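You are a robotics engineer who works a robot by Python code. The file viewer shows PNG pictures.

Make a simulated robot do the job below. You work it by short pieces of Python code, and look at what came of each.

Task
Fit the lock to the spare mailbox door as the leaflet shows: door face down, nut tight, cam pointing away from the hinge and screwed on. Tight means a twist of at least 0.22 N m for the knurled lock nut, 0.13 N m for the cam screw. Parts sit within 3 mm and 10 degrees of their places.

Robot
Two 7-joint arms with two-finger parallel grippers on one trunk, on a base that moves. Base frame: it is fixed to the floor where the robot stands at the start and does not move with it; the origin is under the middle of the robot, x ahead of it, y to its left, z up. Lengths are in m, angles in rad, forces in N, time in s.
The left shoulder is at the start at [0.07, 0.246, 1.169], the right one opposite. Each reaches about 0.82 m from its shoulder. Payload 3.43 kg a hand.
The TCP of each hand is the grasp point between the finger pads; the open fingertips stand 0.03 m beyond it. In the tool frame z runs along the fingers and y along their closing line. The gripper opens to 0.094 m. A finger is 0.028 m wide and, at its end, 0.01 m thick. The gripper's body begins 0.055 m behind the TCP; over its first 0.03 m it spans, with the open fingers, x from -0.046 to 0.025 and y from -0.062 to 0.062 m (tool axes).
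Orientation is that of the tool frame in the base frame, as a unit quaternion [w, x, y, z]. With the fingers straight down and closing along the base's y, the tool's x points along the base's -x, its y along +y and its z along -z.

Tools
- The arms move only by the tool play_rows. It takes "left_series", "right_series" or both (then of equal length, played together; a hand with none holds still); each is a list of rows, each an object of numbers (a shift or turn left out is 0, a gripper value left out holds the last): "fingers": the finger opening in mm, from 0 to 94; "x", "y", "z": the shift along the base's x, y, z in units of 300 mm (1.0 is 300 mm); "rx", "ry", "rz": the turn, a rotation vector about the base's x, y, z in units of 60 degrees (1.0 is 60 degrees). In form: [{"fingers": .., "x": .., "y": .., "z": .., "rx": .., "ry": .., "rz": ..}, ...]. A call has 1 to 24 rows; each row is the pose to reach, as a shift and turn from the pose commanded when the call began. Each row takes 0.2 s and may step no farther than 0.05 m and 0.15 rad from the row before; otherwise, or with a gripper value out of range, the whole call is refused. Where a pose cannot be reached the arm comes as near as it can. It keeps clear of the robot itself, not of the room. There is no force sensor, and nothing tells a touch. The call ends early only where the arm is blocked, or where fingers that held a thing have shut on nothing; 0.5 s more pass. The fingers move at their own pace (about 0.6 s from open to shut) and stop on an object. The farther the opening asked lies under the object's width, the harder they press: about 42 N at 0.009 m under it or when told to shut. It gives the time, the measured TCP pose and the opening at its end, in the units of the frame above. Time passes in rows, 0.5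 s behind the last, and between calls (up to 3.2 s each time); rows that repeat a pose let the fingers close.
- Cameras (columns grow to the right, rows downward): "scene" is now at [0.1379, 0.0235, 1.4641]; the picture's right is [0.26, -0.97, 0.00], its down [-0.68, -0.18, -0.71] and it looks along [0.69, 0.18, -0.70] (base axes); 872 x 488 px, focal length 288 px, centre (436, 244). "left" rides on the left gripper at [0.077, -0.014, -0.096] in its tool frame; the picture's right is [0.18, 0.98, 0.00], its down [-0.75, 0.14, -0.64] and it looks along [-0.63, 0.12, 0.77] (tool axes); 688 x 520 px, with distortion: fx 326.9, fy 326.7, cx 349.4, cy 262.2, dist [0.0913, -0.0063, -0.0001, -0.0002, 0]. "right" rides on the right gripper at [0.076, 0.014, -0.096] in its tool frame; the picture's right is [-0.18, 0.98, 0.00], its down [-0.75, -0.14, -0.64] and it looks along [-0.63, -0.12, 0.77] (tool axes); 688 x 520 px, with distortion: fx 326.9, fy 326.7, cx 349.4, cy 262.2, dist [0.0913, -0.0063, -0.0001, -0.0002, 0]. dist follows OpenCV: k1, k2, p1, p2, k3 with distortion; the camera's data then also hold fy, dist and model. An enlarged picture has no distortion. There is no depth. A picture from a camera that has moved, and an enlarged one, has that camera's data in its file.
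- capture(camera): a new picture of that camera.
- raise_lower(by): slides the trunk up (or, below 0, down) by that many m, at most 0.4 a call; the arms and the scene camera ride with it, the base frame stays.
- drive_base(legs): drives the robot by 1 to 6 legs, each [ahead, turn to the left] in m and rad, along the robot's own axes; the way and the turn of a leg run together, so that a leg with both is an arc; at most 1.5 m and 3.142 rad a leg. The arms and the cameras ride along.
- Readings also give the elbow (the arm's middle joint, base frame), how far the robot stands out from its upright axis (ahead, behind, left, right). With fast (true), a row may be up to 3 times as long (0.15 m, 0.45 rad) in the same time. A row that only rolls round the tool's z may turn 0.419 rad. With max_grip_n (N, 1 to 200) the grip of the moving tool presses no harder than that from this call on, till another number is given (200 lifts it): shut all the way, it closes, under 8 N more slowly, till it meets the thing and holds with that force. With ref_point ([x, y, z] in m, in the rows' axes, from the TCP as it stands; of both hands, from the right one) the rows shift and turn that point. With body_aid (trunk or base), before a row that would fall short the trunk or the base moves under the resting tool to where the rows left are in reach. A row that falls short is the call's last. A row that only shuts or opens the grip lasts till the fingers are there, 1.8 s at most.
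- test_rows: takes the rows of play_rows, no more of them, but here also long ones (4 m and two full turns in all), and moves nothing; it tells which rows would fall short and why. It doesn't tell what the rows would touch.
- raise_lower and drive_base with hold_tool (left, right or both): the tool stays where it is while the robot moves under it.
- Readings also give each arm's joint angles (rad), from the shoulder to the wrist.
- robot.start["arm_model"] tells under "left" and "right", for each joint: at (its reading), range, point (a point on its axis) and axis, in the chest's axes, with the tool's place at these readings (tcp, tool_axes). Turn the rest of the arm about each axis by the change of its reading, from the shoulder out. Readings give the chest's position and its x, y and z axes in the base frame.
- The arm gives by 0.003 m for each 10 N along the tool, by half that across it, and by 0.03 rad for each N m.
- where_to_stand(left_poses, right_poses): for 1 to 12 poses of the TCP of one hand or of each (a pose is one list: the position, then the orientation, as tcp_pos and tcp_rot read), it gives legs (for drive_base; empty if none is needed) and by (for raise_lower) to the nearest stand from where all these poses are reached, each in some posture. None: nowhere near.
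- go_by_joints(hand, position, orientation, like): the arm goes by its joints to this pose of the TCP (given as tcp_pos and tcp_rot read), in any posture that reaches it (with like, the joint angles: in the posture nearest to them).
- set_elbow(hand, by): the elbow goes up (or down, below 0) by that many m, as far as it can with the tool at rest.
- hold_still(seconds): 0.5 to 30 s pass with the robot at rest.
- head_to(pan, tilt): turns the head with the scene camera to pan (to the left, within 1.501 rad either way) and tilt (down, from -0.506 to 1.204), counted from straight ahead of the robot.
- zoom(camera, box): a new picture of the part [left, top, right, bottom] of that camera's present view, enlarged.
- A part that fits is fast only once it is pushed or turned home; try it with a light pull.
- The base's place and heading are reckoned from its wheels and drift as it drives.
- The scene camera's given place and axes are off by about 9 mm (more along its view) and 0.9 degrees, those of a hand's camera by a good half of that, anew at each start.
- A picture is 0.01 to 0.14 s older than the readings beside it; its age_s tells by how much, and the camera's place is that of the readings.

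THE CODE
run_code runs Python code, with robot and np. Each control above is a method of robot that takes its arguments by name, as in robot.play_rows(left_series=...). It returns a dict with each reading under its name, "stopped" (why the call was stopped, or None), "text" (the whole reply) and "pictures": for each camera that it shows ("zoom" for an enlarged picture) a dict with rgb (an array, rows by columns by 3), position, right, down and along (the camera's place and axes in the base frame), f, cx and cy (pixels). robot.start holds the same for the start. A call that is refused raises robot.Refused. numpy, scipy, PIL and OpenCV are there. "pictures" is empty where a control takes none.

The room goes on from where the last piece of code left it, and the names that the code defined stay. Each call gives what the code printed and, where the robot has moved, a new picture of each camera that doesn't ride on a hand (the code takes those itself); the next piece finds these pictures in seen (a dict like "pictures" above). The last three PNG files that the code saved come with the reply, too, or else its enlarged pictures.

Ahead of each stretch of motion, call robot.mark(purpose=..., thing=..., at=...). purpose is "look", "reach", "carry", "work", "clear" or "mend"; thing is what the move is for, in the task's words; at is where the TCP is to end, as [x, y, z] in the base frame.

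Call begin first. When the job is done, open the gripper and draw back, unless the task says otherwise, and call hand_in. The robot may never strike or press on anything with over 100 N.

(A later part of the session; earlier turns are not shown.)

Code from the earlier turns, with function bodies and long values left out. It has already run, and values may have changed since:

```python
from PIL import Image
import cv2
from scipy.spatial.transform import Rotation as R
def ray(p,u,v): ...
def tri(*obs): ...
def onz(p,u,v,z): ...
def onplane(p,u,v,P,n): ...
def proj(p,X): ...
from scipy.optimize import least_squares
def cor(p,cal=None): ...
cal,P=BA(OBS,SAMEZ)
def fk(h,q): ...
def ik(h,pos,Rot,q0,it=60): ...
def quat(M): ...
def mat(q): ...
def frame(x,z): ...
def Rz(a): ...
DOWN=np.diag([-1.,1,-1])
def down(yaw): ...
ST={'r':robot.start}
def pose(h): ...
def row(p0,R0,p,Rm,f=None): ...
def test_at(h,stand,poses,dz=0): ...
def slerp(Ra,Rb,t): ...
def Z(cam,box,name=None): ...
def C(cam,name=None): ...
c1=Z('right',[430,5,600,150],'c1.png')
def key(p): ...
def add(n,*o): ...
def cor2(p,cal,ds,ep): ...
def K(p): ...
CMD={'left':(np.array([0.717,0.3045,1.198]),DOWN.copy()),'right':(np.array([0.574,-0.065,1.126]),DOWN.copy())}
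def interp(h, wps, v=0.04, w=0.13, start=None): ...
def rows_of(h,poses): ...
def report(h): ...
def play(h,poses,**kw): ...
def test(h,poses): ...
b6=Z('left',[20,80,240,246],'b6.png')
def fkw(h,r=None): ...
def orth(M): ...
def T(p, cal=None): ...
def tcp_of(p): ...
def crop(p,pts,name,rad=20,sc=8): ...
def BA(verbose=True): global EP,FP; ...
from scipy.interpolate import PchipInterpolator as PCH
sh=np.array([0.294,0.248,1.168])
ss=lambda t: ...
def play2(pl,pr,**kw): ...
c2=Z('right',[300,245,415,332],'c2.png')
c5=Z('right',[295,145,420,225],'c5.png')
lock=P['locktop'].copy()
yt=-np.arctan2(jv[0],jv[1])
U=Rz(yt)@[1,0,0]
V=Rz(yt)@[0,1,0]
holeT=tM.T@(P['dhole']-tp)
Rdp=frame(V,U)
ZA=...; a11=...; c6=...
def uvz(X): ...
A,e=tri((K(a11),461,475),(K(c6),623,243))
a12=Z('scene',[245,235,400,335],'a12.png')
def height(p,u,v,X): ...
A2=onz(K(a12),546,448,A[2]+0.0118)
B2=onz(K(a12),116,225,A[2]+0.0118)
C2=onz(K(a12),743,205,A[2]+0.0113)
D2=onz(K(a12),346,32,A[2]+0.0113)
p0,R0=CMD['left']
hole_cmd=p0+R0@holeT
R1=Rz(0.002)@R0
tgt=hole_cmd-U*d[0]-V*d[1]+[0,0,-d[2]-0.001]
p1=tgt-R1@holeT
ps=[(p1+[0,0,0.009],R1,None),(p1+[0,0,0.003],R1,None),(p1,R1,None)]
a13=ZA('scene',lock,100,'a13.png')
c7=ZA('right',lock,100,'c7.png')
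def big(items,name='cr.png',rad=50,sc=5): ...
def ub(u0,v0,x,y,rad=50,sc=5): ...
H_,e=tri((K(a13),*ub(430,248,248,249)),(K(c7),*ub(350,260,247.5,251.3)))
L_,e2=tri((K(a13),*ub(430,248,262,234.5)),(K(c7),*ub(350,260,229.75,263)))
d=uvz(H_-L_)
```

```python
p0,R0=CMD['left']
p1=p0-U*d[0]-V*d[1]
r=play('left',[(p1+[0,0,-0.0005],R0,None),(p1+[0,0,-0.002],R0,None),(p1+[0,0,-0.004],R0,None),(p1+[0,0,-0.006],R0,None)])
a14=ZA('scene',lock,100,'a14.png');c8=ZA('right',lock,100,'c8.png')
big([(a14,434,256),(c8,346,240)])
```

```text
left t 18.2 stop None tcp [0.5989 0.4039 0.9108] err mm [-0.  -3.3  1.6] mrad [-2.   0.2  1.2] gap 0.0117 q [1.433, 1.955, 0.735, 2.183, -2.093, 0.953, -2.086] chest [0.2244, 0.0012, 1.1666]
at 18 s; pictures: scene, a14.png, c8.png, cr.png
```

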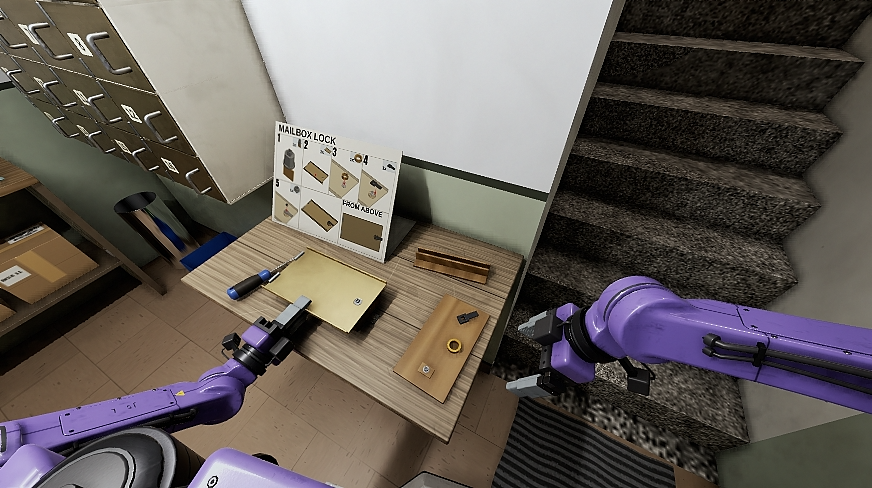

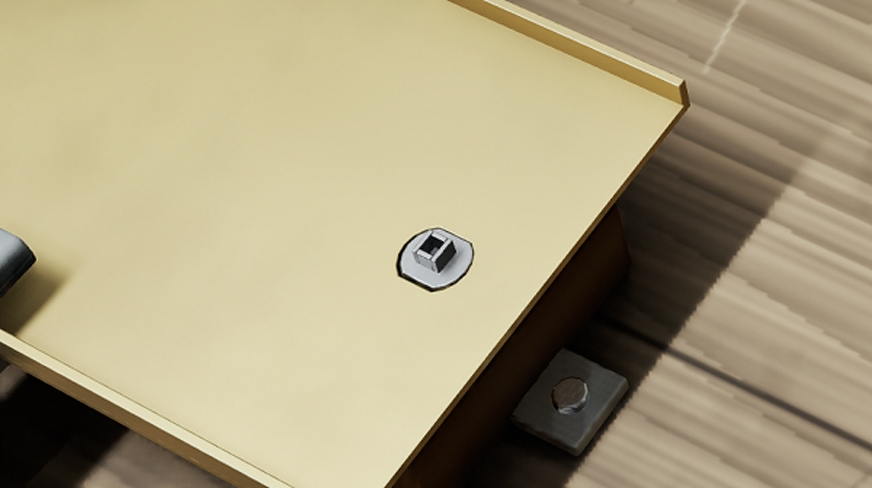

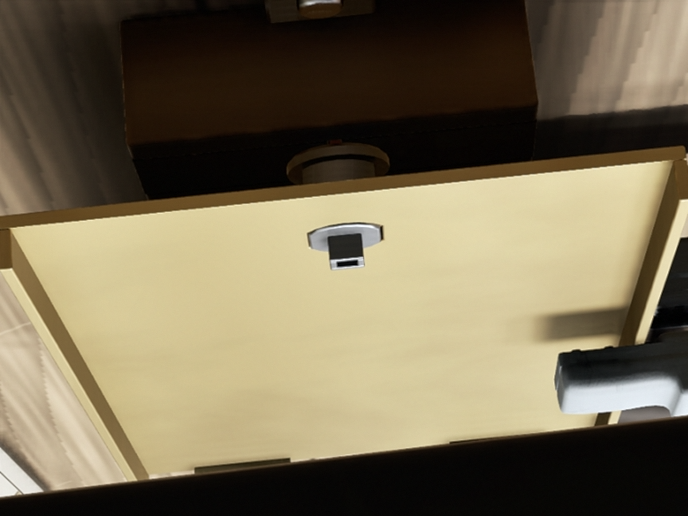

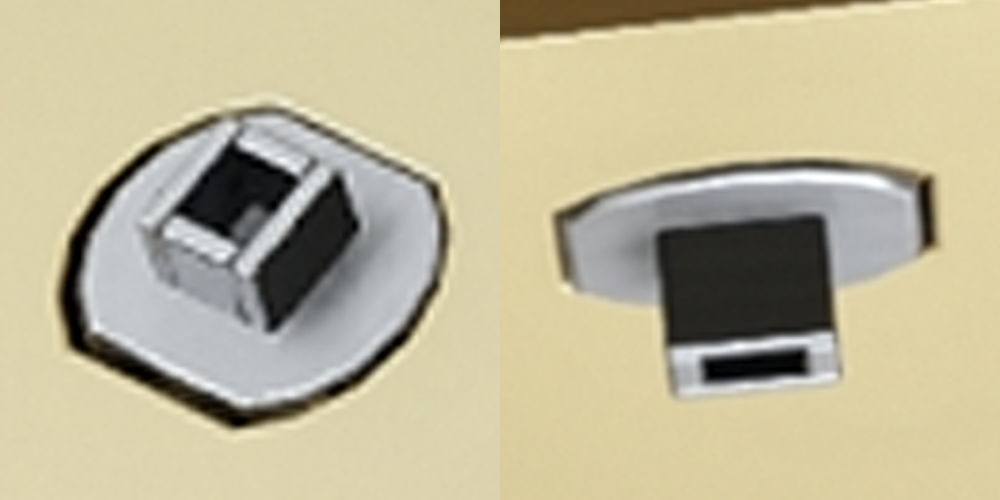

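```python
p0,R0=CMD['left'];hT=holeT+[0,0.0015,0];h0=p0+R0@hT+U*0.0001
ps=[]
for t in (0.25,0.5,0.75,1):
    M=R.from_rotvec(V*np.radians(3.5)*t).as_matrix()@R0
    ps.append((h0+[0,0,-0.0095*t]-M@hT,M,None))
r=play('left',ps)
c9=ZA('right',lock,130,'c9.png');a15=ZA('scene',lock+V*0.08-U*0.06,190,'a15.png')
```

```text
left t 19.5 stop None tcp [0.5984 0.4041 0.9062] err mm [-1.  -3.   1.5] mrad [ 0.  -7.8  2.1] gap 0.0117 q [1.412, 1.972, 0.771, 2.203, -2.044, 0.864, -2.075] chest [0.2245, 0.0013, 1.1666]
at 20 s; pictures: scene, c9.png, a15.png
```

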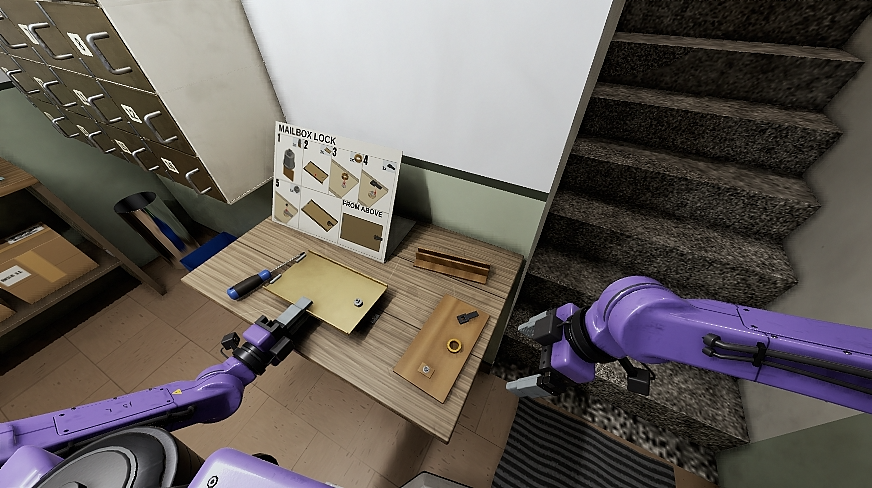

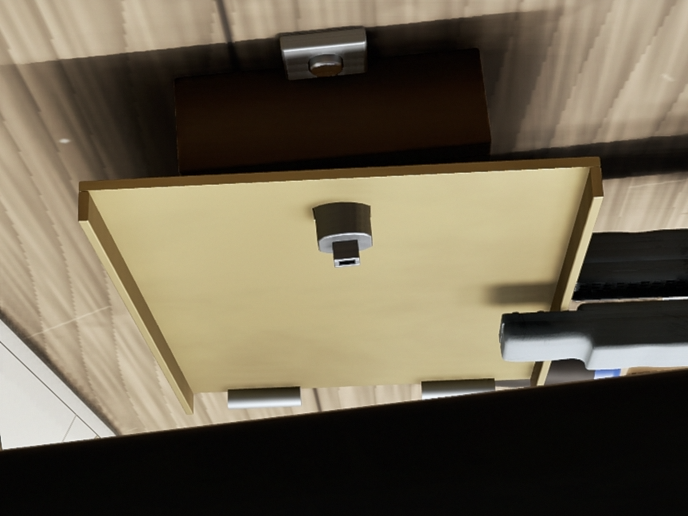

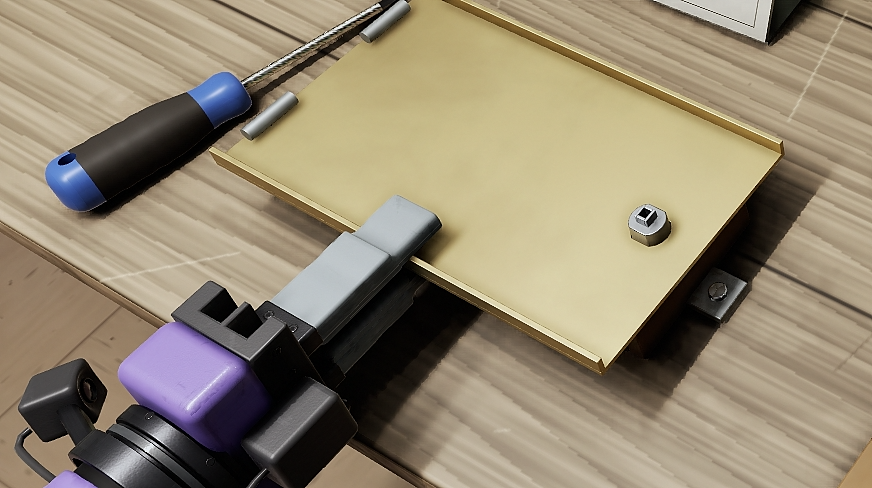

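```python
p0,R0=CMD['left']
back=p0-U*0.036+[0,0,0.002]
robot.mark(purpose='clear',thing='spare mailbox door',at=back.tolist())
ps=[(p0,R0,17),(p0,R0,25),(p0,R0,33),(p0,R0,40),(p0-U*0.008,R0,40),(p0-U*0.022+[0,0,.001],R0,40),(back,R0,40)]
tt=test('left',ps);print(tt)
if 'every row' in tt:
    r=play('left',ps)
    c10=ZA('right',lock,130,'c10.png');a16=ZA('scene',lock+V*0.08-U*0.06,190,'a16.png')
```

```text
every row is in reach
left t 22.9 stop None tcp [0.5635 0.4111 0.908 ] err mm [-0.7 -3.3  1.3] mrad [-0.3 -0.8  1.2] gap 0.0399 q [1.332, 2.07, 0.784, 2.232, -2.183, 0.906, -2.007] chest [0.2242, 0.001, 1.1666]
at 23 s; pictures: scene, c10.png, a16.png
```

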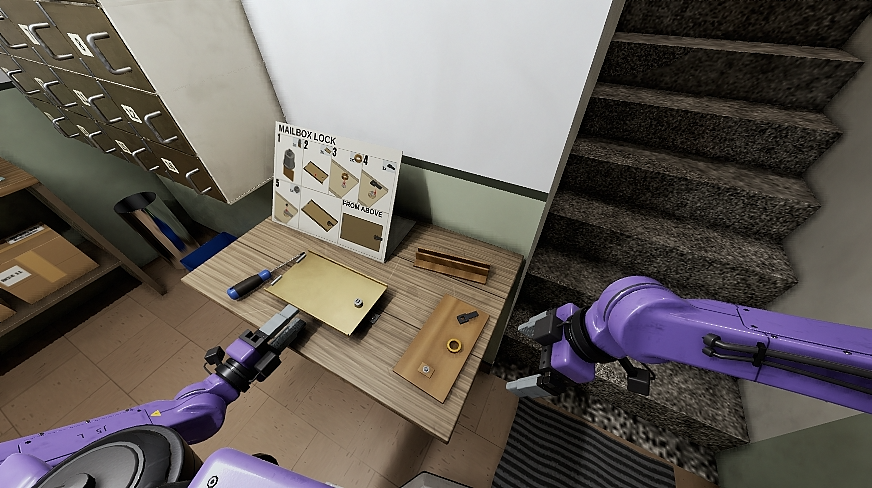

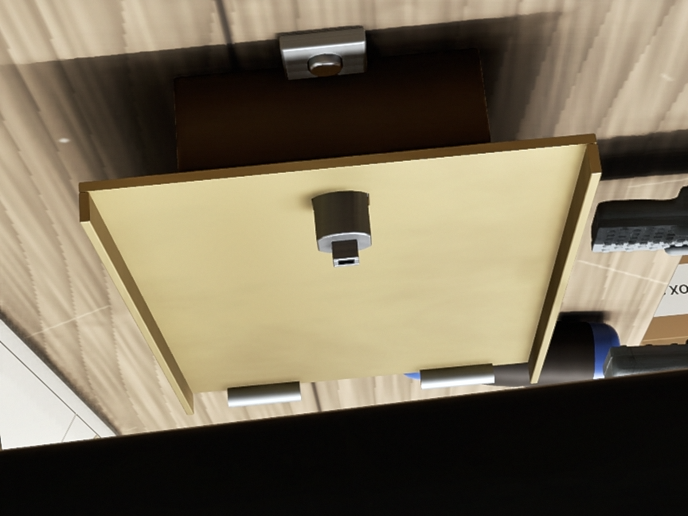

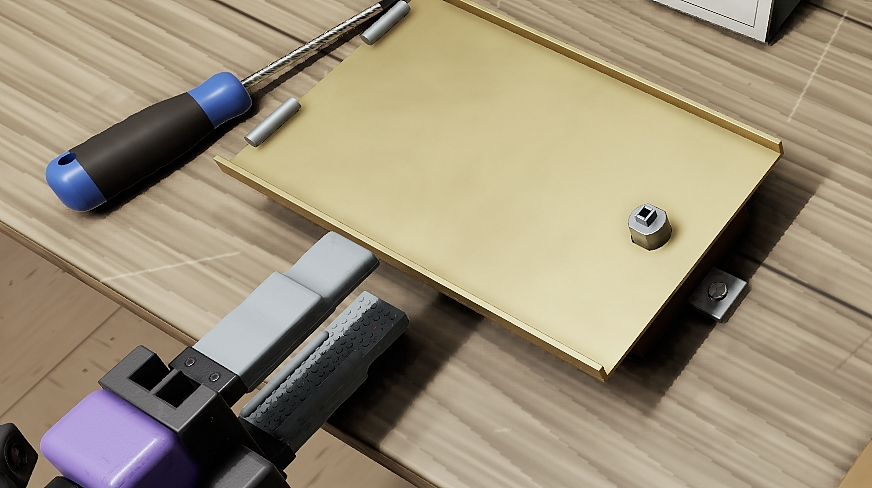

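```python
lc=C('left');off=tcp_of(lc)[0]-CMD['left'][0];print(off,R.from_matrix(tcp_of(lc)[1]@CMD['left'][1].T).as_rotvec())
print('door top z',height(c10,341,199,lock))
nut=P['nut'].copy()
for uv in ((65,282),(244,272),(93,281),(217,276)): print(np.linalg.norm(onz(K(c5),*uv,nut[2])-nut))
p0,R0=CMD['left']
Rn=down(0.0);pn=np.array([nut[0],nut[1],0.925])
kt=[0,3,8,13,18,24]
kp=np.array([p0,p0+[0.003,0.005,.05],[0.63,0.43,1.0],[0.655,0.33,1.005],[0.642,0.17,0.98],pn])
fp_=PCH(kt,kp)
ft=PCH([0,2,4,15,17,24],[0,0.03,0.17,0.94,1,1]);fy=PCH([0,12,16,23,24],[0,0,0.25,0.92,1])
yawN=np.radians(-20)
def ori(i):
    tilt=np.radians(3.5)+np.radians(86.5)*ft(i)
    return Rz((yawN-(yt-np.pi/2))*fy(i))@R.from_rotvec(V*tilt).as_matrix()@Rdp
ps=[(fp_(i),ori(i),46 if i>6 else None) for i in range(1,25)]
def chk(h,ps,verbose=False):
    pp,MM=CMD[h];a=[]
    for p,M,*_ in ps:
        a.append([np.linalg.norm(p-pp),R.from_matrix(M@MM.T).magnitude(),np.linalg.norm(p-0.19*M[:,2]-sh)]);pp,MM=p,M
    a=np.array(a)
    if verbose: print(a)
    print('max step',a[:,0].max().round(3),'max turn',a[:,1].max().round(3),'wrist dist',a[:,2].min().round(3),a[:,2].max().round(3))
    t=test(h,ps);print(t);return 'every row' in t and a[:,0].max()<=0.05
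chk('left',ps,True)
```

```text
[-0.0006 -0.0015  0.0008] [-0.0007 -0.0009  0.0018]
door top z [0.6551 0.2928 0.8958]
0.014900363072140238
0.015090313833194249
0.01024136674962568
0.010527989239499397
[[0.0192 0.0135 0.319 ]
 [0.0172 0.032  0.3044]
 [0.014  0.0886 0.287 ]
 [0.0136 0.1228 0.2728]
 [0.0176 0.1096 0.2684]
 [0.0192 0.1159 0.2721]
 [0.0173 0.1199 0.2821]
 [0.0115 0.1214 0.2943]
 [0.0098 0.1206 0.3035]
 [0.0183 0.1175 0.3097]
 [0.0244 0.112  0.3157]
 [0.0271 0.1041 0.3227]
 [0.0262 0.1005 0.3299]
 [0.0287 0.1208 0.3359]
 [0.0345 0.1335 0.3415]
 [0.0365 0.1298 0.3493]
 [0.0345 0.1197 0.3546]
 [0.0286 0.1319 0.3566]
 [0.024  0.1425 0.3601]
 [0.023  0.1476 0.3648]
 [0.0218 0.147  0.3703]
 [0.0202 0.1409 0.3762]
 [0.0185 0.1292 0.382 ]
 [0.0166 0.114  0.3874]]
max step 0.036 max turn 0.148 wrist dist 0.268 0.387
every row is in reach
at 23 s; pictures: scene
```

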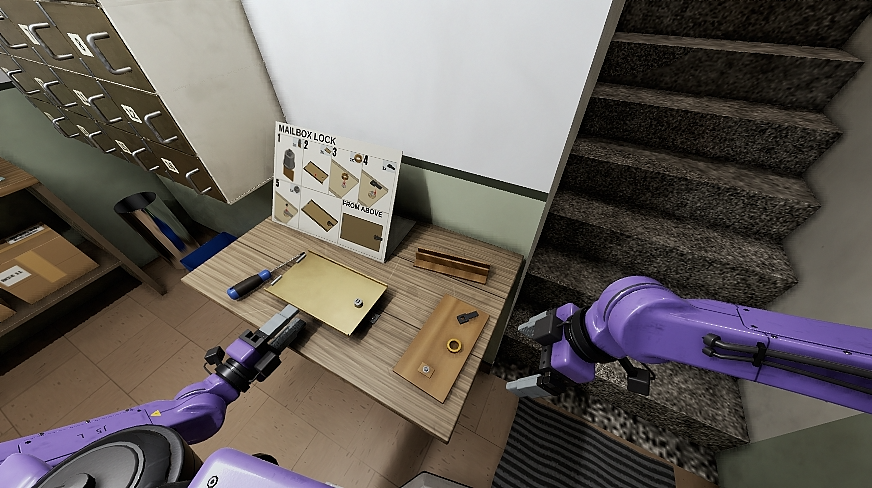

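```python
CMD['left']=(CMD['left'][0]+off,CMD['left'][1]);p0,R0=CMD['left']
kp=np.array([p0,p0+[0.004,0.012,.05],[0.633,0.438,0.998],[0.655,0.33,1.005],[0.642,0.17,0.98],pn]);fp_=PCH(kt,kp)
ps=[(fp_(i),ori(i),46 if i>6 else None) for i in range(1,25)]
if chk('left',ps):
    robot.mark(purpose='reach',thing='knurled lock nut',at=[float(nut[0]),float(nut[1]),0.899])
    r=play('left',ps);print([l for l in r['text'].split('\n') if 'allow' in l])
    l4=C('left','l4.png');print(tcp_of(l4)[0]-CMD['left'][0])
    b10=ZA('left',nut,200,'b10.png',l4);c11=ZA('right',nut+[0,0,.01],130,'c11.png')
```

```text
max step 0.036 max turn 0.148 wrist dist 0.275 0.387
left hand would fall short: row 10, 11, 12, 13, 14, 15, 16, 17, 18, 19, 20, 21, 22, 23, 24 (row 10: joint 2 at its end (1 is at the shoulder); short by 0.015 m and 0.087 rad; another posture of the arm reaches the last pose; with body_aid the robot looks for a place from which the rows are in reach)
at 23 s; pictures: scene
```

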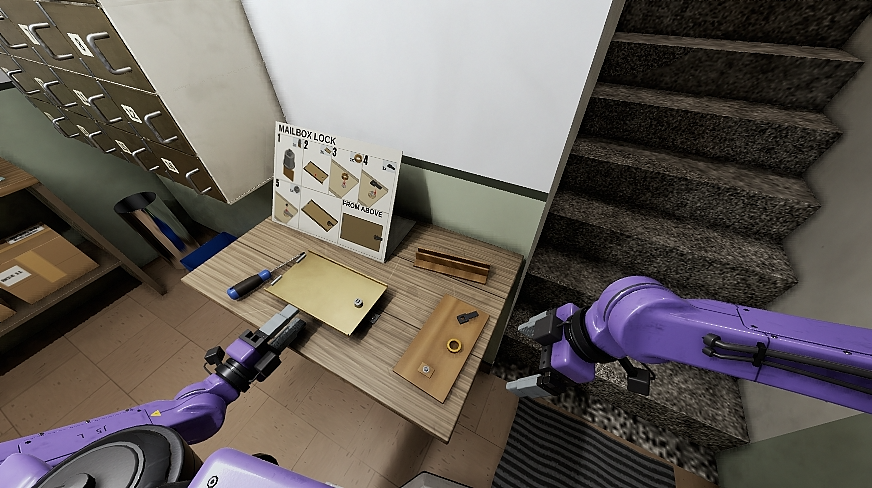

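```python
def mk(k3,k8,k13,ftv):
    fp_=PCH(kt,np.array([p0,p0+k3,k8,k13,[0.645,0.165,0.975],pn]))
    ft=PCH(*ftv)
    def ori(i):
        tilt=np.radians(3.5)+np.radians(86.5)*ft(i)
        return Rz((yawN-(yt-np.pi/2))*fy(i))@R.from_rotvec(V*tilt).as_matrix()@Rdp
    return [(fp_(i),ori(i),46 if i>6 else None) for i in range(1,25)]
for ftv in (([0,2,4,15,17,24],[0,0.03,0.17,0.94,1,1]),([0,3,5,15,17,24],[0,0.03,0.17,0.93,1,1])):
  for x8 in (0.63,0.66,0.69):
    for y8 in (0.37,0.40,0.43):
        t=test('left',mk([0.004,0.0,.048],[x8,y8,0.985],[max(x8,0.66),0.30,0.995],ftv))
        print(ftv[0][1],x8,y8,t[:20] if 'every' in t else t[t.find('('):][:60])
```

```text
2 0.63 0.37 (row 7: joint 4 at its end (1 is at the shoulder); short by 
2 0.63 0.4 every row is in reac
2 0.63 0.43 every row is in reac
2 0.66 0.37 (row 9: joint 3, 7 at its end (1 is at the shoulder); short 
2 0.66 0.4 (row 9: joint 3 at its end (1 is at the shoulder); short by 
2 0.66 0.43 every row is in reac
2 0.69 0.37 (row 8: joint 3 at its end (1 is at the shoulder); short by 
2 0.69 0.4 (row 8: joint 3 at its end (1 is at the shoulder); short by 
2 0.69 0.43 every row is in reac
3 0.63 0.37 (row 10: joint 3, 4 at its end (1 is at the shoulder); short
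3 0.63 0.4 (row 10: joint 3 at its end (1 is at the shoulder); short by
3 0.63 0.43 every row is in reac
3 0.66 0.37 (row 9: joint 3, 7 at its end (1 is at the shoulder); short 
3 0.66 0.4 (row 10: joint 3 at its end (1 is at the shoulder); short by
3 0.66 0.43 every row is in reac
3 0.69 0.37 (row 9: joint 3, 7 at its end (1 is at the shoulder); short 
3 0.69 0.4 (row 9: joint 3 at its end (1 is at the shoulder); short by 
3 0.69 0.43 every row is in reac
at 23 s; pictures: scene
```

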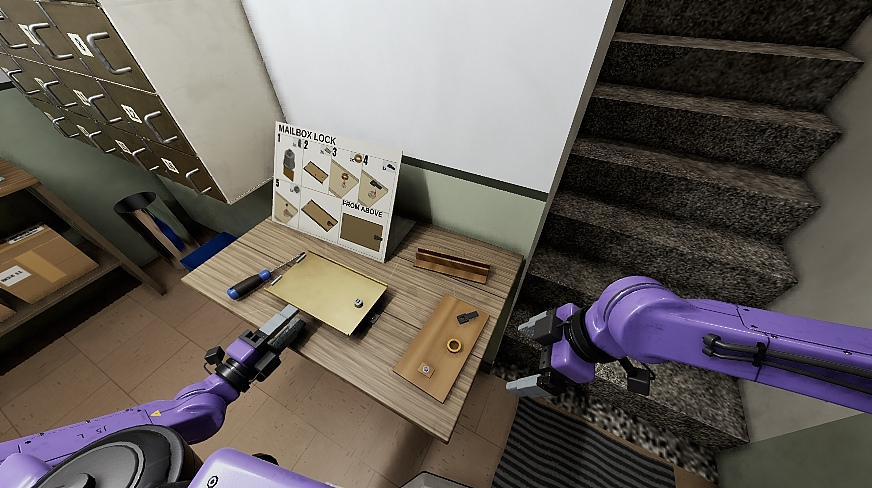

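```python
ps=mk([0.004,0.0,.048],[0.66,0.432,0.985],[0.66,0.30,0.995],([0,2,4,15,17,24],[0,0.03,0.17,0.94,1,1]))
def allow(): print([l for l in ST['r']['text'].split('\n') if 'allow' in l])
if chk('left',ps):
    robot.mark(purpose='reach',thing='knurled lock nut',at=[float(nut[0]),float(nut[1]),0.899])
    r=play('left',ps);allow()
    l4=C('left','l4.png');print(tcp_of(l4)[0]-CMD['left'][0])
    b10=ZA('left',nut,200,'b10.png',l4);c11=ZA('right',nut+[0,0,.01],130,'c11.png')
```

```text
max step 0.035 max turn 0.148 wrist dist 0.272 0.387
every row is in reach
left t 29.0 stop None tcp [0.6315 0.059  0.9254] err mm [ 2.4 -1.9  0.4] mrad [0.7 3.9 1.3] gap 0.0458 q [1.306, 0.578, 1.679, 1.995, -1.129, -1.991, 1.7] chest [0.2244, 0.001, 1.1676]
["left joints allow a turn about the tool's z of: [5.061, -1.396]"]
[ 0.0023 -0.0002  0.0013]
at 29 s; pictures: scene, l4.png, b10.png, c11.png
```

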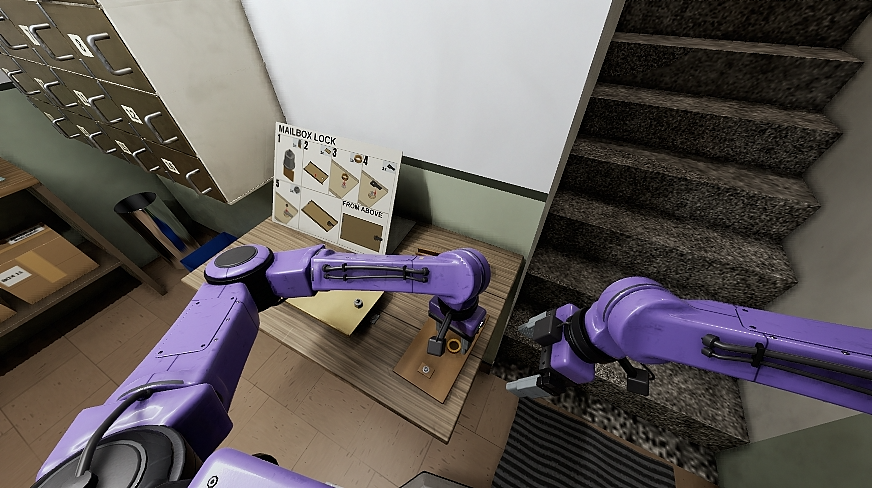

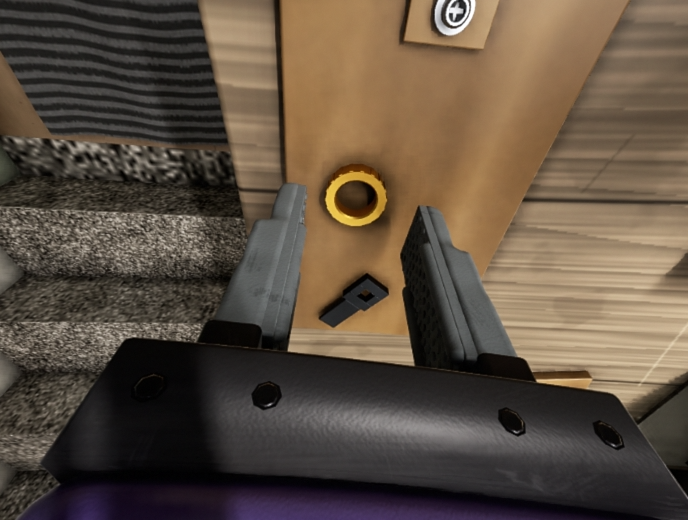

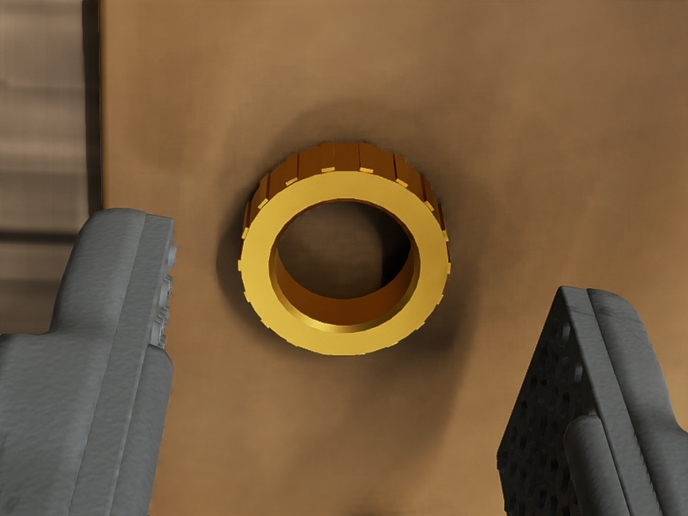

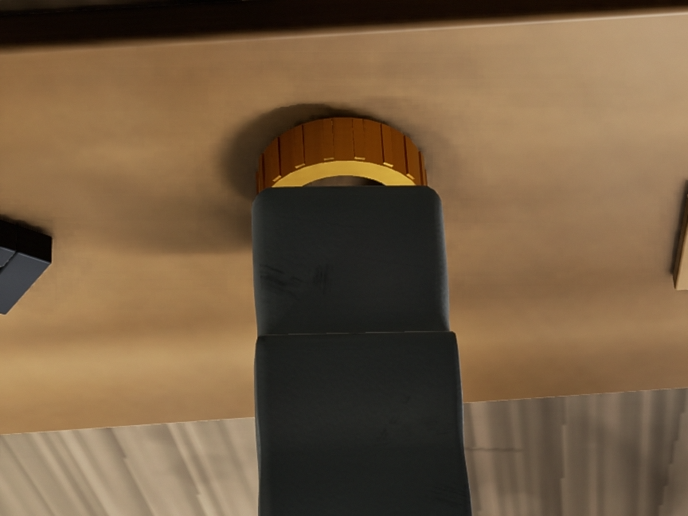

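```python
from scipy.ndimage import map_coordinates, gaussian_filter
def fitcircle(q,c,rad,a0=0,a1=360,search=0.0012,sign=0,ex=np.array([1.,0,0]),ey=np.array([0,1.,0]),it=3,fixr=False):
    im=gaussian_filter(q['rgb'].astype(float),(0.8,0.8,0));c=np.array(c,float)
    ang=np.radians(np.linspace(a0,a1,90,endpoint=False))
    for k in range(it):
        s=np.linspace(-search,search,61);pts=[]
        for a in ang:
            dvec=np.cos(a)*ex+np.sin(a)*ey
            uv=proj(q,c+np.outer(rad+s,dvec))
            val=np.stack([map_coordinates(im[...,j],[uv[:,1],uv[:,0]],order=1) for j in range(3)],1)
            g=np.gradient(val,axis=0);g=np.linalg.norm(g,axis=1) if sign==0 else sign*g.sum(1)
            i=np.argmax(g);pts.append((rad+s[i])*np.array([np.cos(a),np.sin(a)]))
        pts=np.array(pts)
        f=lambda x:np.linalg.norm(pts-x[:2],axis=1)-(rad if fixr else x[2])
        o=least_squares(f,[0,0,rad],loss='cauchy',f_scale=0.0001,x_scale=1e-3)
        c=c+o.x[0]*ex+o.x[1]*ey;rad=rad if fixr else o.x[2];search=max(search*0.6,0.0003)
    return c,rad,float(np.median(np.abs(o.fun)))
def circ(c,rad,ex=np.array([1.,0,0]),ey=np.array([0,1.,0]),n=60):
    a=np.linspace(0,2*np.pi,n);return np.array(c)+rad*(np.outer(np.cos(a),ex)+np.outer(np.sin(a),ey))
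def overlay(items,name='ov.png',sc=1):
    ims=[]
    for q,curves in items:
        im=cv2.resize(q['rgb'],None,fx=sc,fy=sc,interpolation=cv2.INTER_CUBIC).copy()
        for i,cv_ in enumerate(curves):
            uv=(proj(q,cv_)+.5)*sc-.5
            cv2.polylines(im,[np.round(uv*16).astype(np.int32)],False,[(255,0,0),(0,255,0),(0,255,255),(255,0,255)][i%4],1,cv2.LINE_AA,4)
        ims.append(im)
    h=max(i.shape[0] for i in ims);ims=[np.pad(i,((0,h-i.shape[0]),(0,0),(0,0))) for i in ims]
    Image.fromarray(np.hstack(ims)).save(name)
c0=onz(K(b10),344,263,nut[2])
cn,rn,e=fitcircle(K(b10),c0,0.0147,sign=-1);print(cn,rn,e,nut)
for pp in (c5,c1,b6): print(fitcircle(K(pp),nut,0.0147,sign=-1))
tp,tM=tcp_of(b10);print(tM.T@(cn-tp))
overlay([(K(b10),[circ(cn,rn),circ(cn-[0,0,0.01],rn),circ(cn-[0,0,0.01],0.0098)])])
b11=ZA('left',P['camhole']+[0.005,-0.008,0],116,'b11.png',l4)
b12=ZA('left',P['screw'],116,'b12.png',l4)
```

```text
[0.6314 0.0606 0.8756] 0.014743803852829434 5.657546744810074e-05 [0.6291 0.0609 0.8756]
(array([0.6294, 0.0615, 0.8756]), np.float64(0.01463141902200092), 5.09776148725433e-05)
(array([0.6295, 0.0609, 0.8756]), np.float64(0.014676643403340192), 9.031046907920746e-05)
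(array([0.6293, 0.0606, 0.8756]), np.float64(0.014053054484574192), 0.0002123410572456609)
[-0.0003 -0.0001  0.0507]
at 29 s; pictures: ov.png, b11.png, b12.png
```

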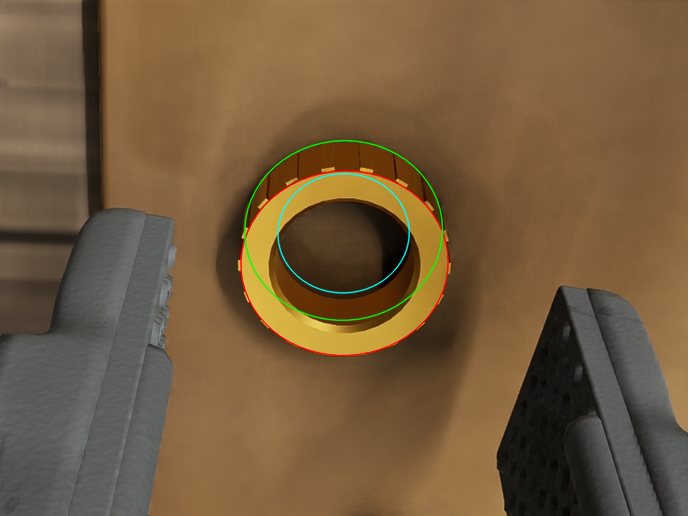

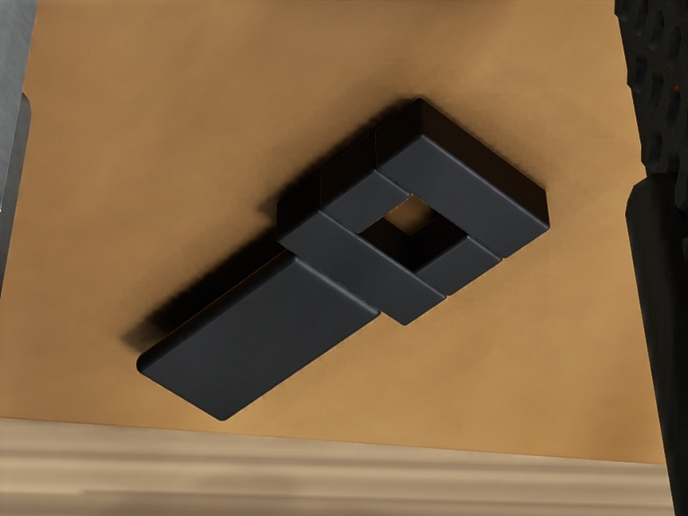

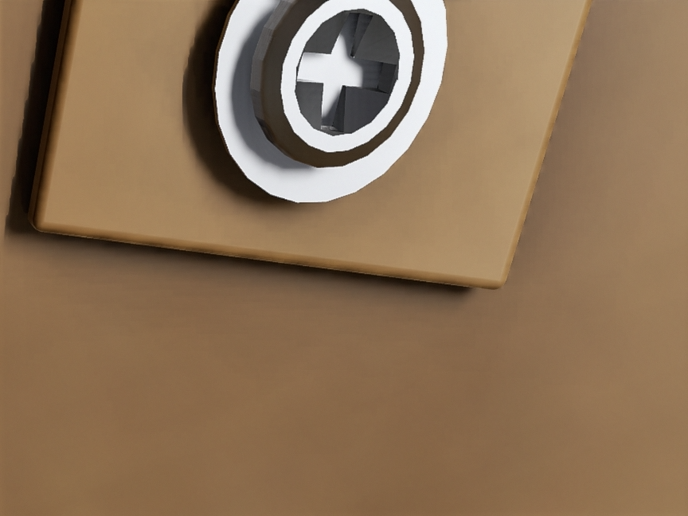

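```python
def fingerlines(tp,tM,gap):
    out=[]
    for s in (-1,1):
        y0=s*(gap/2+0.001);y1=s*(gap/2+0.0105)
        out.append(tp+np.array([[.014,y0,0],[.014,y0,.03],[-.014,y0,.03],[-.014,y0,0],[-.014,y0,.03],[-.014,y1,.03],[.014,y1,.03],[.014,y0,.03]])@tM.T)
    return out
c12=ZA('right',nut+[0,0,.02],200)
a17=ZA('scene',nut,100)
overlay([(K(c12),fingerlines(tp,tM,0.0458)+[circ(nut,0.0147)]),(K(a17),fingerlines(tp,tM,0.0458)+[circ(nut,0.0147)])])
```

```text
at 29 s; pictures: ov.png
```

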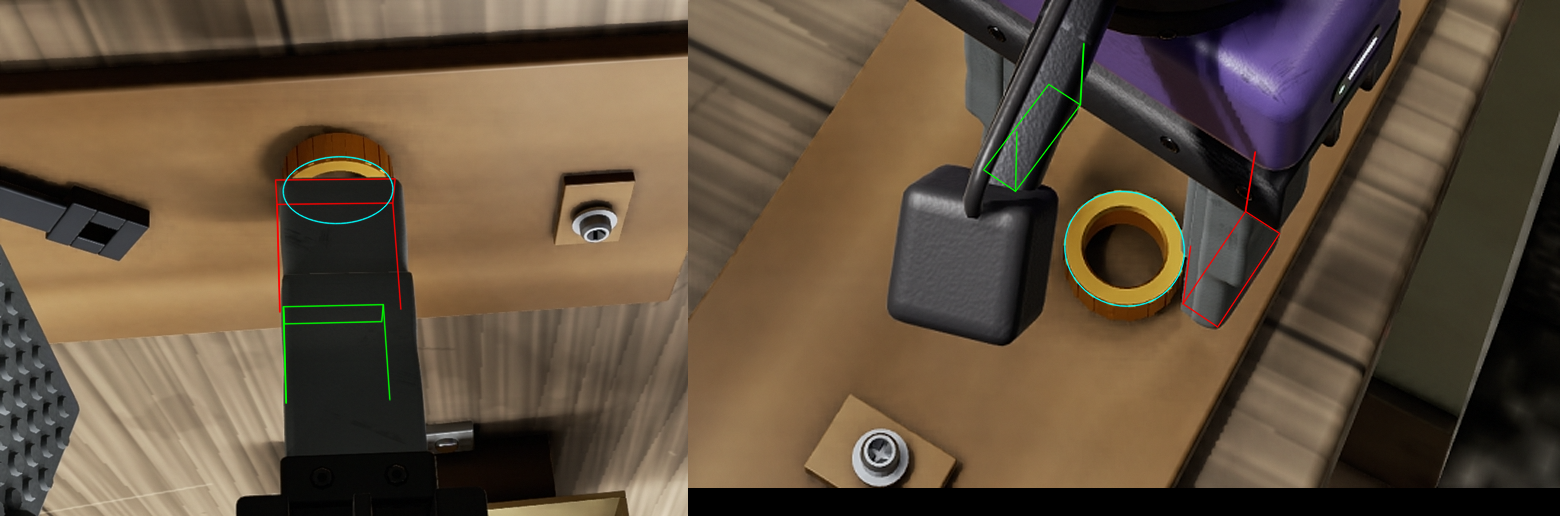

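```python
p0,R0=CMD['left']
R1=R.from_rotvec([-0.0007,-0.003,0]).as_matrix()@R0
p1=p0+[-0.0004,0,-0.0272]
r=play('left',[(p0+(p1-p0)*.5,R1,42),(p0+(p1-p0)*.85,R1,38),(p1,R1,38),(p1,R1,0)],max_grip_n=20)
l5=C('left');tp,tM=tcp_of(l5);print(tp,R.from_matrix(tM@DOWN.T).as_rotvec())
BOX=[265,150,465,301]
b13=Z('left',BOX);c13=ZA('right',nut,130)
cT,rn,e=fitcircle(T(b13),[0,0,0.0235],0.0147,sign=-1,search=0.002);print(cT,rn,e)
overlay([(T(b13),[circ(cT,rn)]),(K(c13),fingerlines(tp,tM,0.03))])
```

```text
left t 31.2 stop None tcp [0.6292 0.0603 0.8989] err mm [ 0.5 -0.6  1.1] mrad [ 4.3  0.3 -0.6] gap 0.0279 q [1.246, 0.579, 1.66, 1.986, -1.223, -1.951, 1.67] chest [0.2243, 0.001, 1.168]
[0.6302 0.0617 0.9006] [ 0.0042 -0.0014 -0.351 ]
[-0.0019  0.0002  0.0235] 0.014688064221502945 4.287318946363111e-05
at 31 s; pictures: scene, ov.png
```

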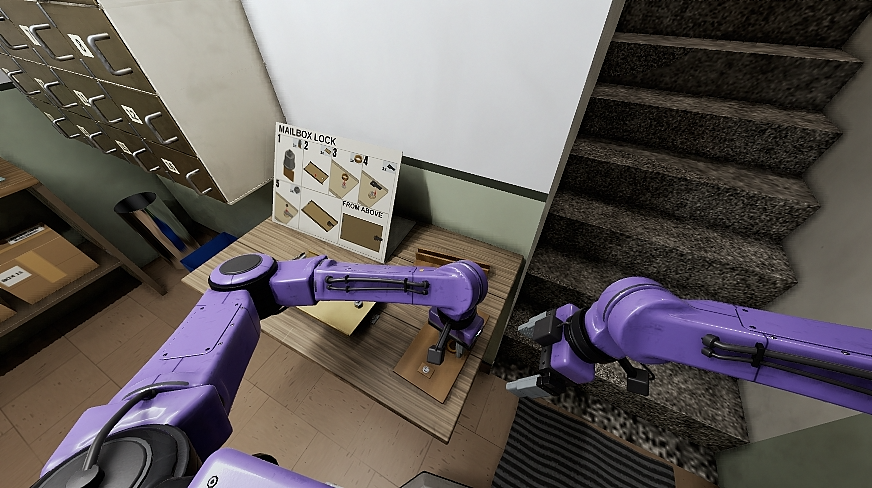

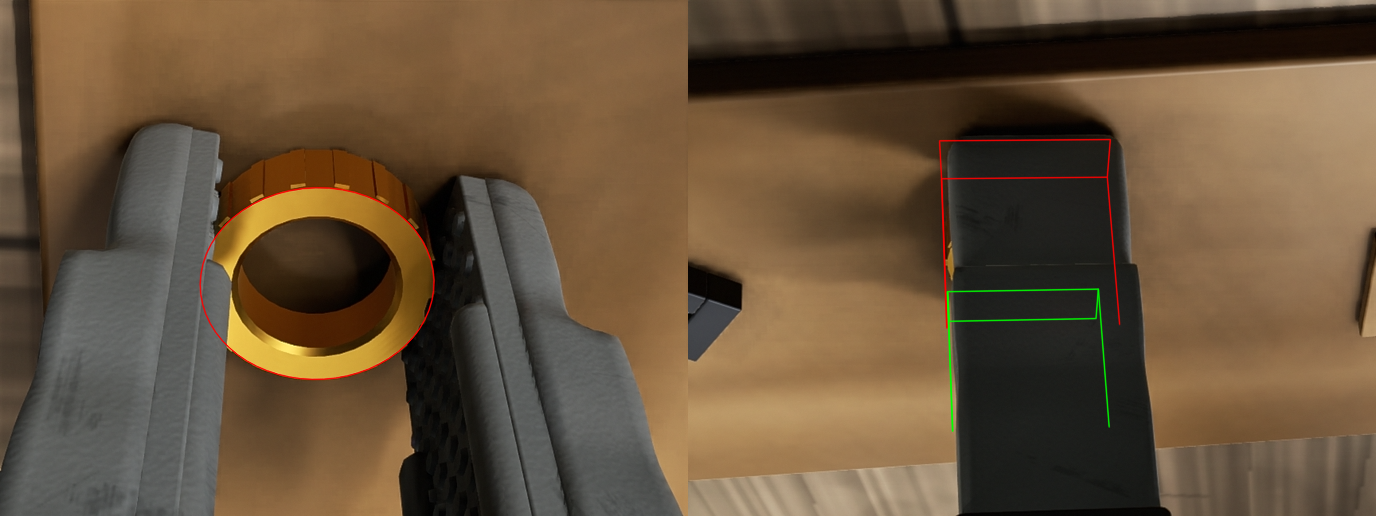

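```python
nutT=cT.copy()
p0,R0=CMD['left'];yaw1=np.radians(75);R1=down(yaw1)
p1=lock+[0,0,0.0165]-R1@nutT
def arc(p0,R0,p1,R1,ztop,n,f=None,lift=0.2,land=0.2):
    out=[]
    fz=PCH([0,0.4,0.65,1],[p0[2],ztop,ztop,p1[2]])
    fx=PCH([0,lift*.5,lift,0.5,1-land,1-land*.4,1],[0,0.0,0.06,0.5,0.94,0.997,1])
    frr=PCH([0,0.08,0.2,0.88,1],[0,0.02,0.14,0.93,1])
    for t in np.linspace(0,1,n+1)[1:]:
        p=p0+(p1-p0)*fx(t);p[2]=fz(t);out.append((p,slerp(R0,R1,float(frr(t))),f))
    return out
ps=arc(p0,R0,p1,R1,0.968,14)
if chk('left',ps):
    robot.mark(purpose='carry',thing='knurled lock nut',at=[float(p1[0]),float(p1[1]),0.94])
    r=play('left',ps);allow()
    b14=Z('left',[255,110,475,276],'b14.png');tp,tM=tcp_of(b14);print(tp,R.from_matrix(tM@R1.T).as_rotvec())
    c14=ZA('right',lock,100,'c14.png');a18=ZA('scene',lock,100,'a18.png')
```

```text
max step 0.028 max turn 0.156 wrist dist 0.354 0.388
every row is in reach
Traceback (most recent call last):
  File "code44", line 16, in <module>
    r=play('left',ps);allow()
  File "code16", line 23, in play
    r=robot.play_rows(**{h+'_series':rows_of(h,poses)},**kw);ST['r']=r
Refused: row 6 steps farther than a row can; nothing moved
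at 31 s; pictures: scene
```

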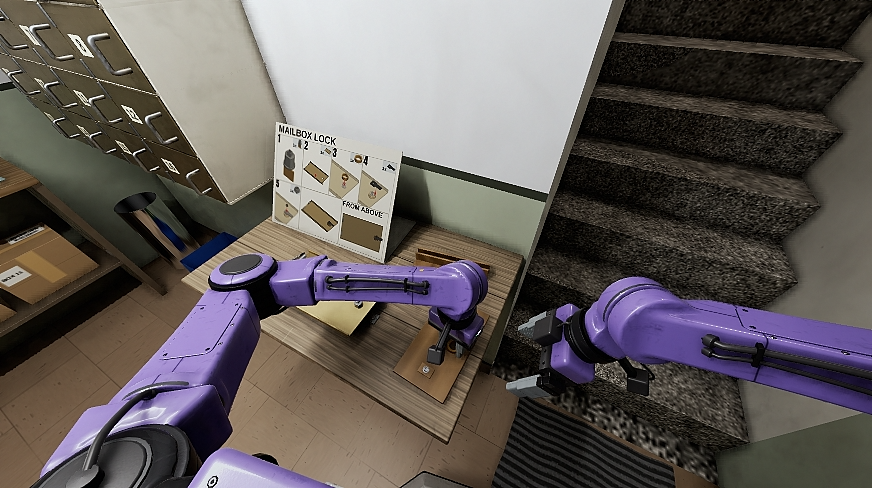

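```python
ps=arc(p0,R0,p1,R1,0.968,15)
if chk('left',ps):
    r=play('left',ps);allow()
    b14=Z('left',[255,110,475,276],'b14.png');tp,tM=tcp_of(b14);print(tp,R.from_matrix(tM@R1.T).as_rotvec())
    c14=ZA('right',lock,100,'c14.png');a18=ZA('scene',lock,100,'a18.png')
```

```text
max step 0.026 max turn 0.145 wrist dist 0.354 0.388
every row is in reach
left t 34.6 stop None tcp [0.6567 0.2909 0.954 ] err mm [ 1.   0.1 -0.4] mrad [-2.4  3.2  0.8] gap 0.0279 q [1.487, 1.258, 1.583, 2.089, -1.038, -1.848, 2.719] chest [0.2252, 0.0027, 1.1707]
["left joints allow a turn about the tool's z of: [5.76, -0.175]"]
[0.6568 0.2912 0.9543] [-0.0012  0.0023 -0.001 ]
at 35 s; pictures: scene, b14.png, c14.png, a18.png
```

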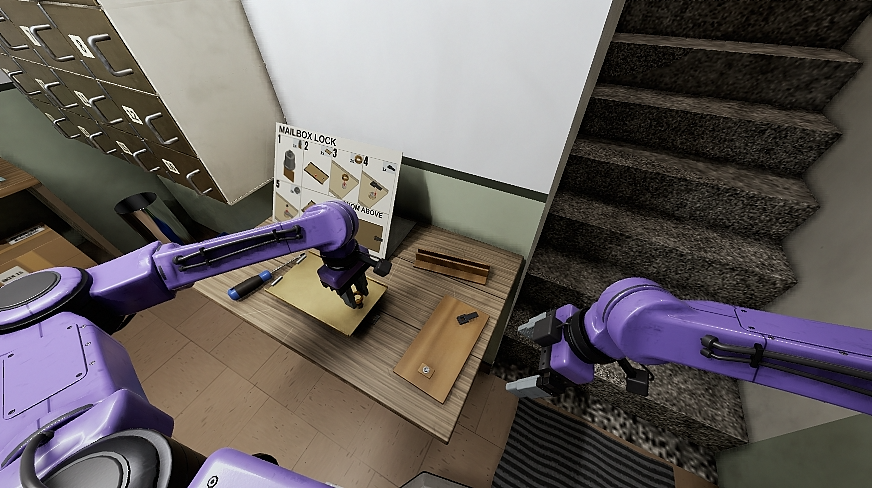

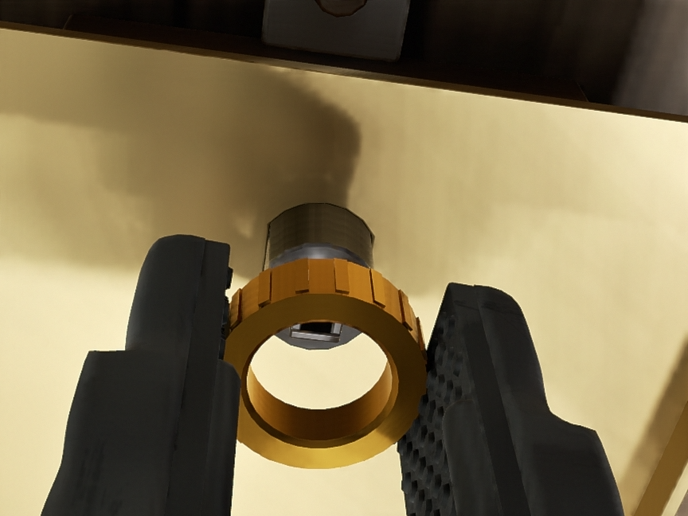

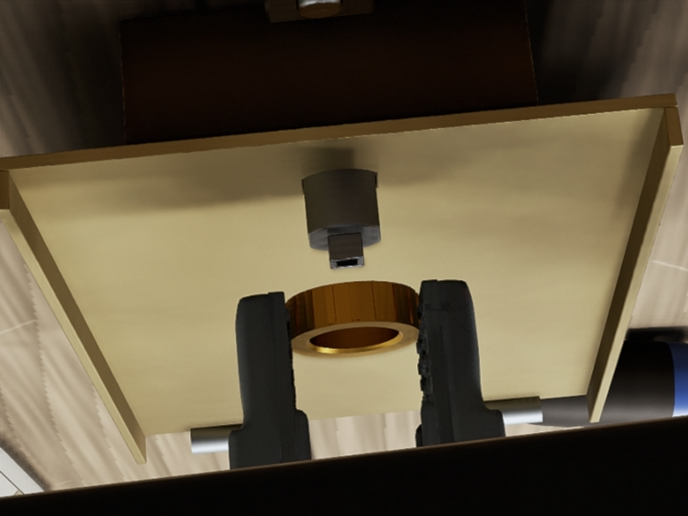

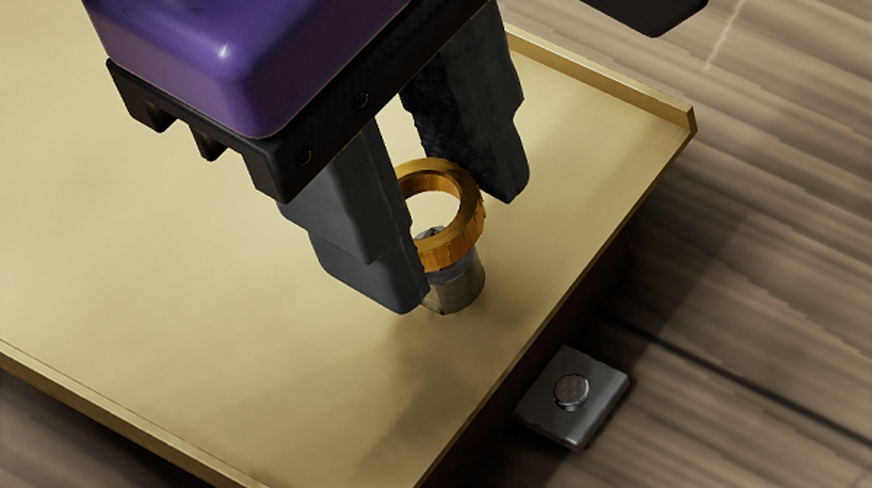

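```python
def shifted(p,X,uv):
    q=K(p);d=np.array(uv)-proj(q,X)[0];q['cx']+=d[0];q['cy']+=d[1];return q
def barrel(c,z):
    pts=circ([0,0,0],0.0095);pts[:,0]=np.clip(pts[:,0],-0.008,0.008)
    return c+np.outer(pts[:,0],U)+np.outer(pts[:,1],V)+[0,0,z]
def square(c,z,hu=0.00385,hv=0.0035):
    return c+np.array([a*hu*U+b*hv*V for a,b in ((1,1),(1,-1),(-1,-1),(-1,1),(1,1))])+[0,0,z]
cT,rn,e=fitcircle(T(b14),nutT,0.0147,search=0.0008);print(cT,rn,e)
qc=shifted(c14,lock,(346.5,263.3));qa=shifted(a18,lock,(434.4,242.3));qb=K(b14)
zN=(tp+tM@cT)[2]
nc=fitcircle(qc,onz(qc,354.5,337.5,zN),0.0147,search=0.0006,fixr=True);na=fitcircle(qa,onz(qa,431,196,zN),0.0147,a0=-130,a1=100,search=0.0008,fixr=True)
X,e=tri((qc,*proj(qc,nc[0])[0]),(qa,*proj(qa,na[0])[0]));print('nut rel lock (right+scene)',uvz(X-lock)*1e3,e)
b1_=fitcircle(qb,lock-[0,0,0.0061],0.0095,a0=35,a1=120,search=0.002,fixr=True,sign=1);print(uvz(b1_[0]-lock)*1e3)
lb=b1_[0]+[0,0,0.0061]
print('nut rel lock (own)',uvz(tp+tM@cT-lb)*1e3)
overlay([(qb,[barrel(lb,-0.0061),barrel(lb,-0.0187),square(lb,0),circ(tp+tM@cT,0.0147)]),(qa,[circ(X,0.0147),barrel(lock,-0.0061),barrel(lock,-0.0187)])],'ov.png')
overlay([(qc,[circ(X,0.0147),circ(X-[0,0,.0095],0.0147),barrel(lock,-0.0061),barrel(lock,-0.0187)])],'ov2.png',2)
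```

```text
[-0.0018  0.0002  0.0235] 0.014645083083124793 6.800324651553852e-05
nut rel lock (right+scene) [ 0.6462 -2.0365 18.4771] [0.0012, 0.0012]
[ 0.9292 -0.3195 -6.1   ]
nut rel lock (own) [-0.0703  0.8322 16.3957]
at 35 s; pictures: ov.png, ov2.png
```

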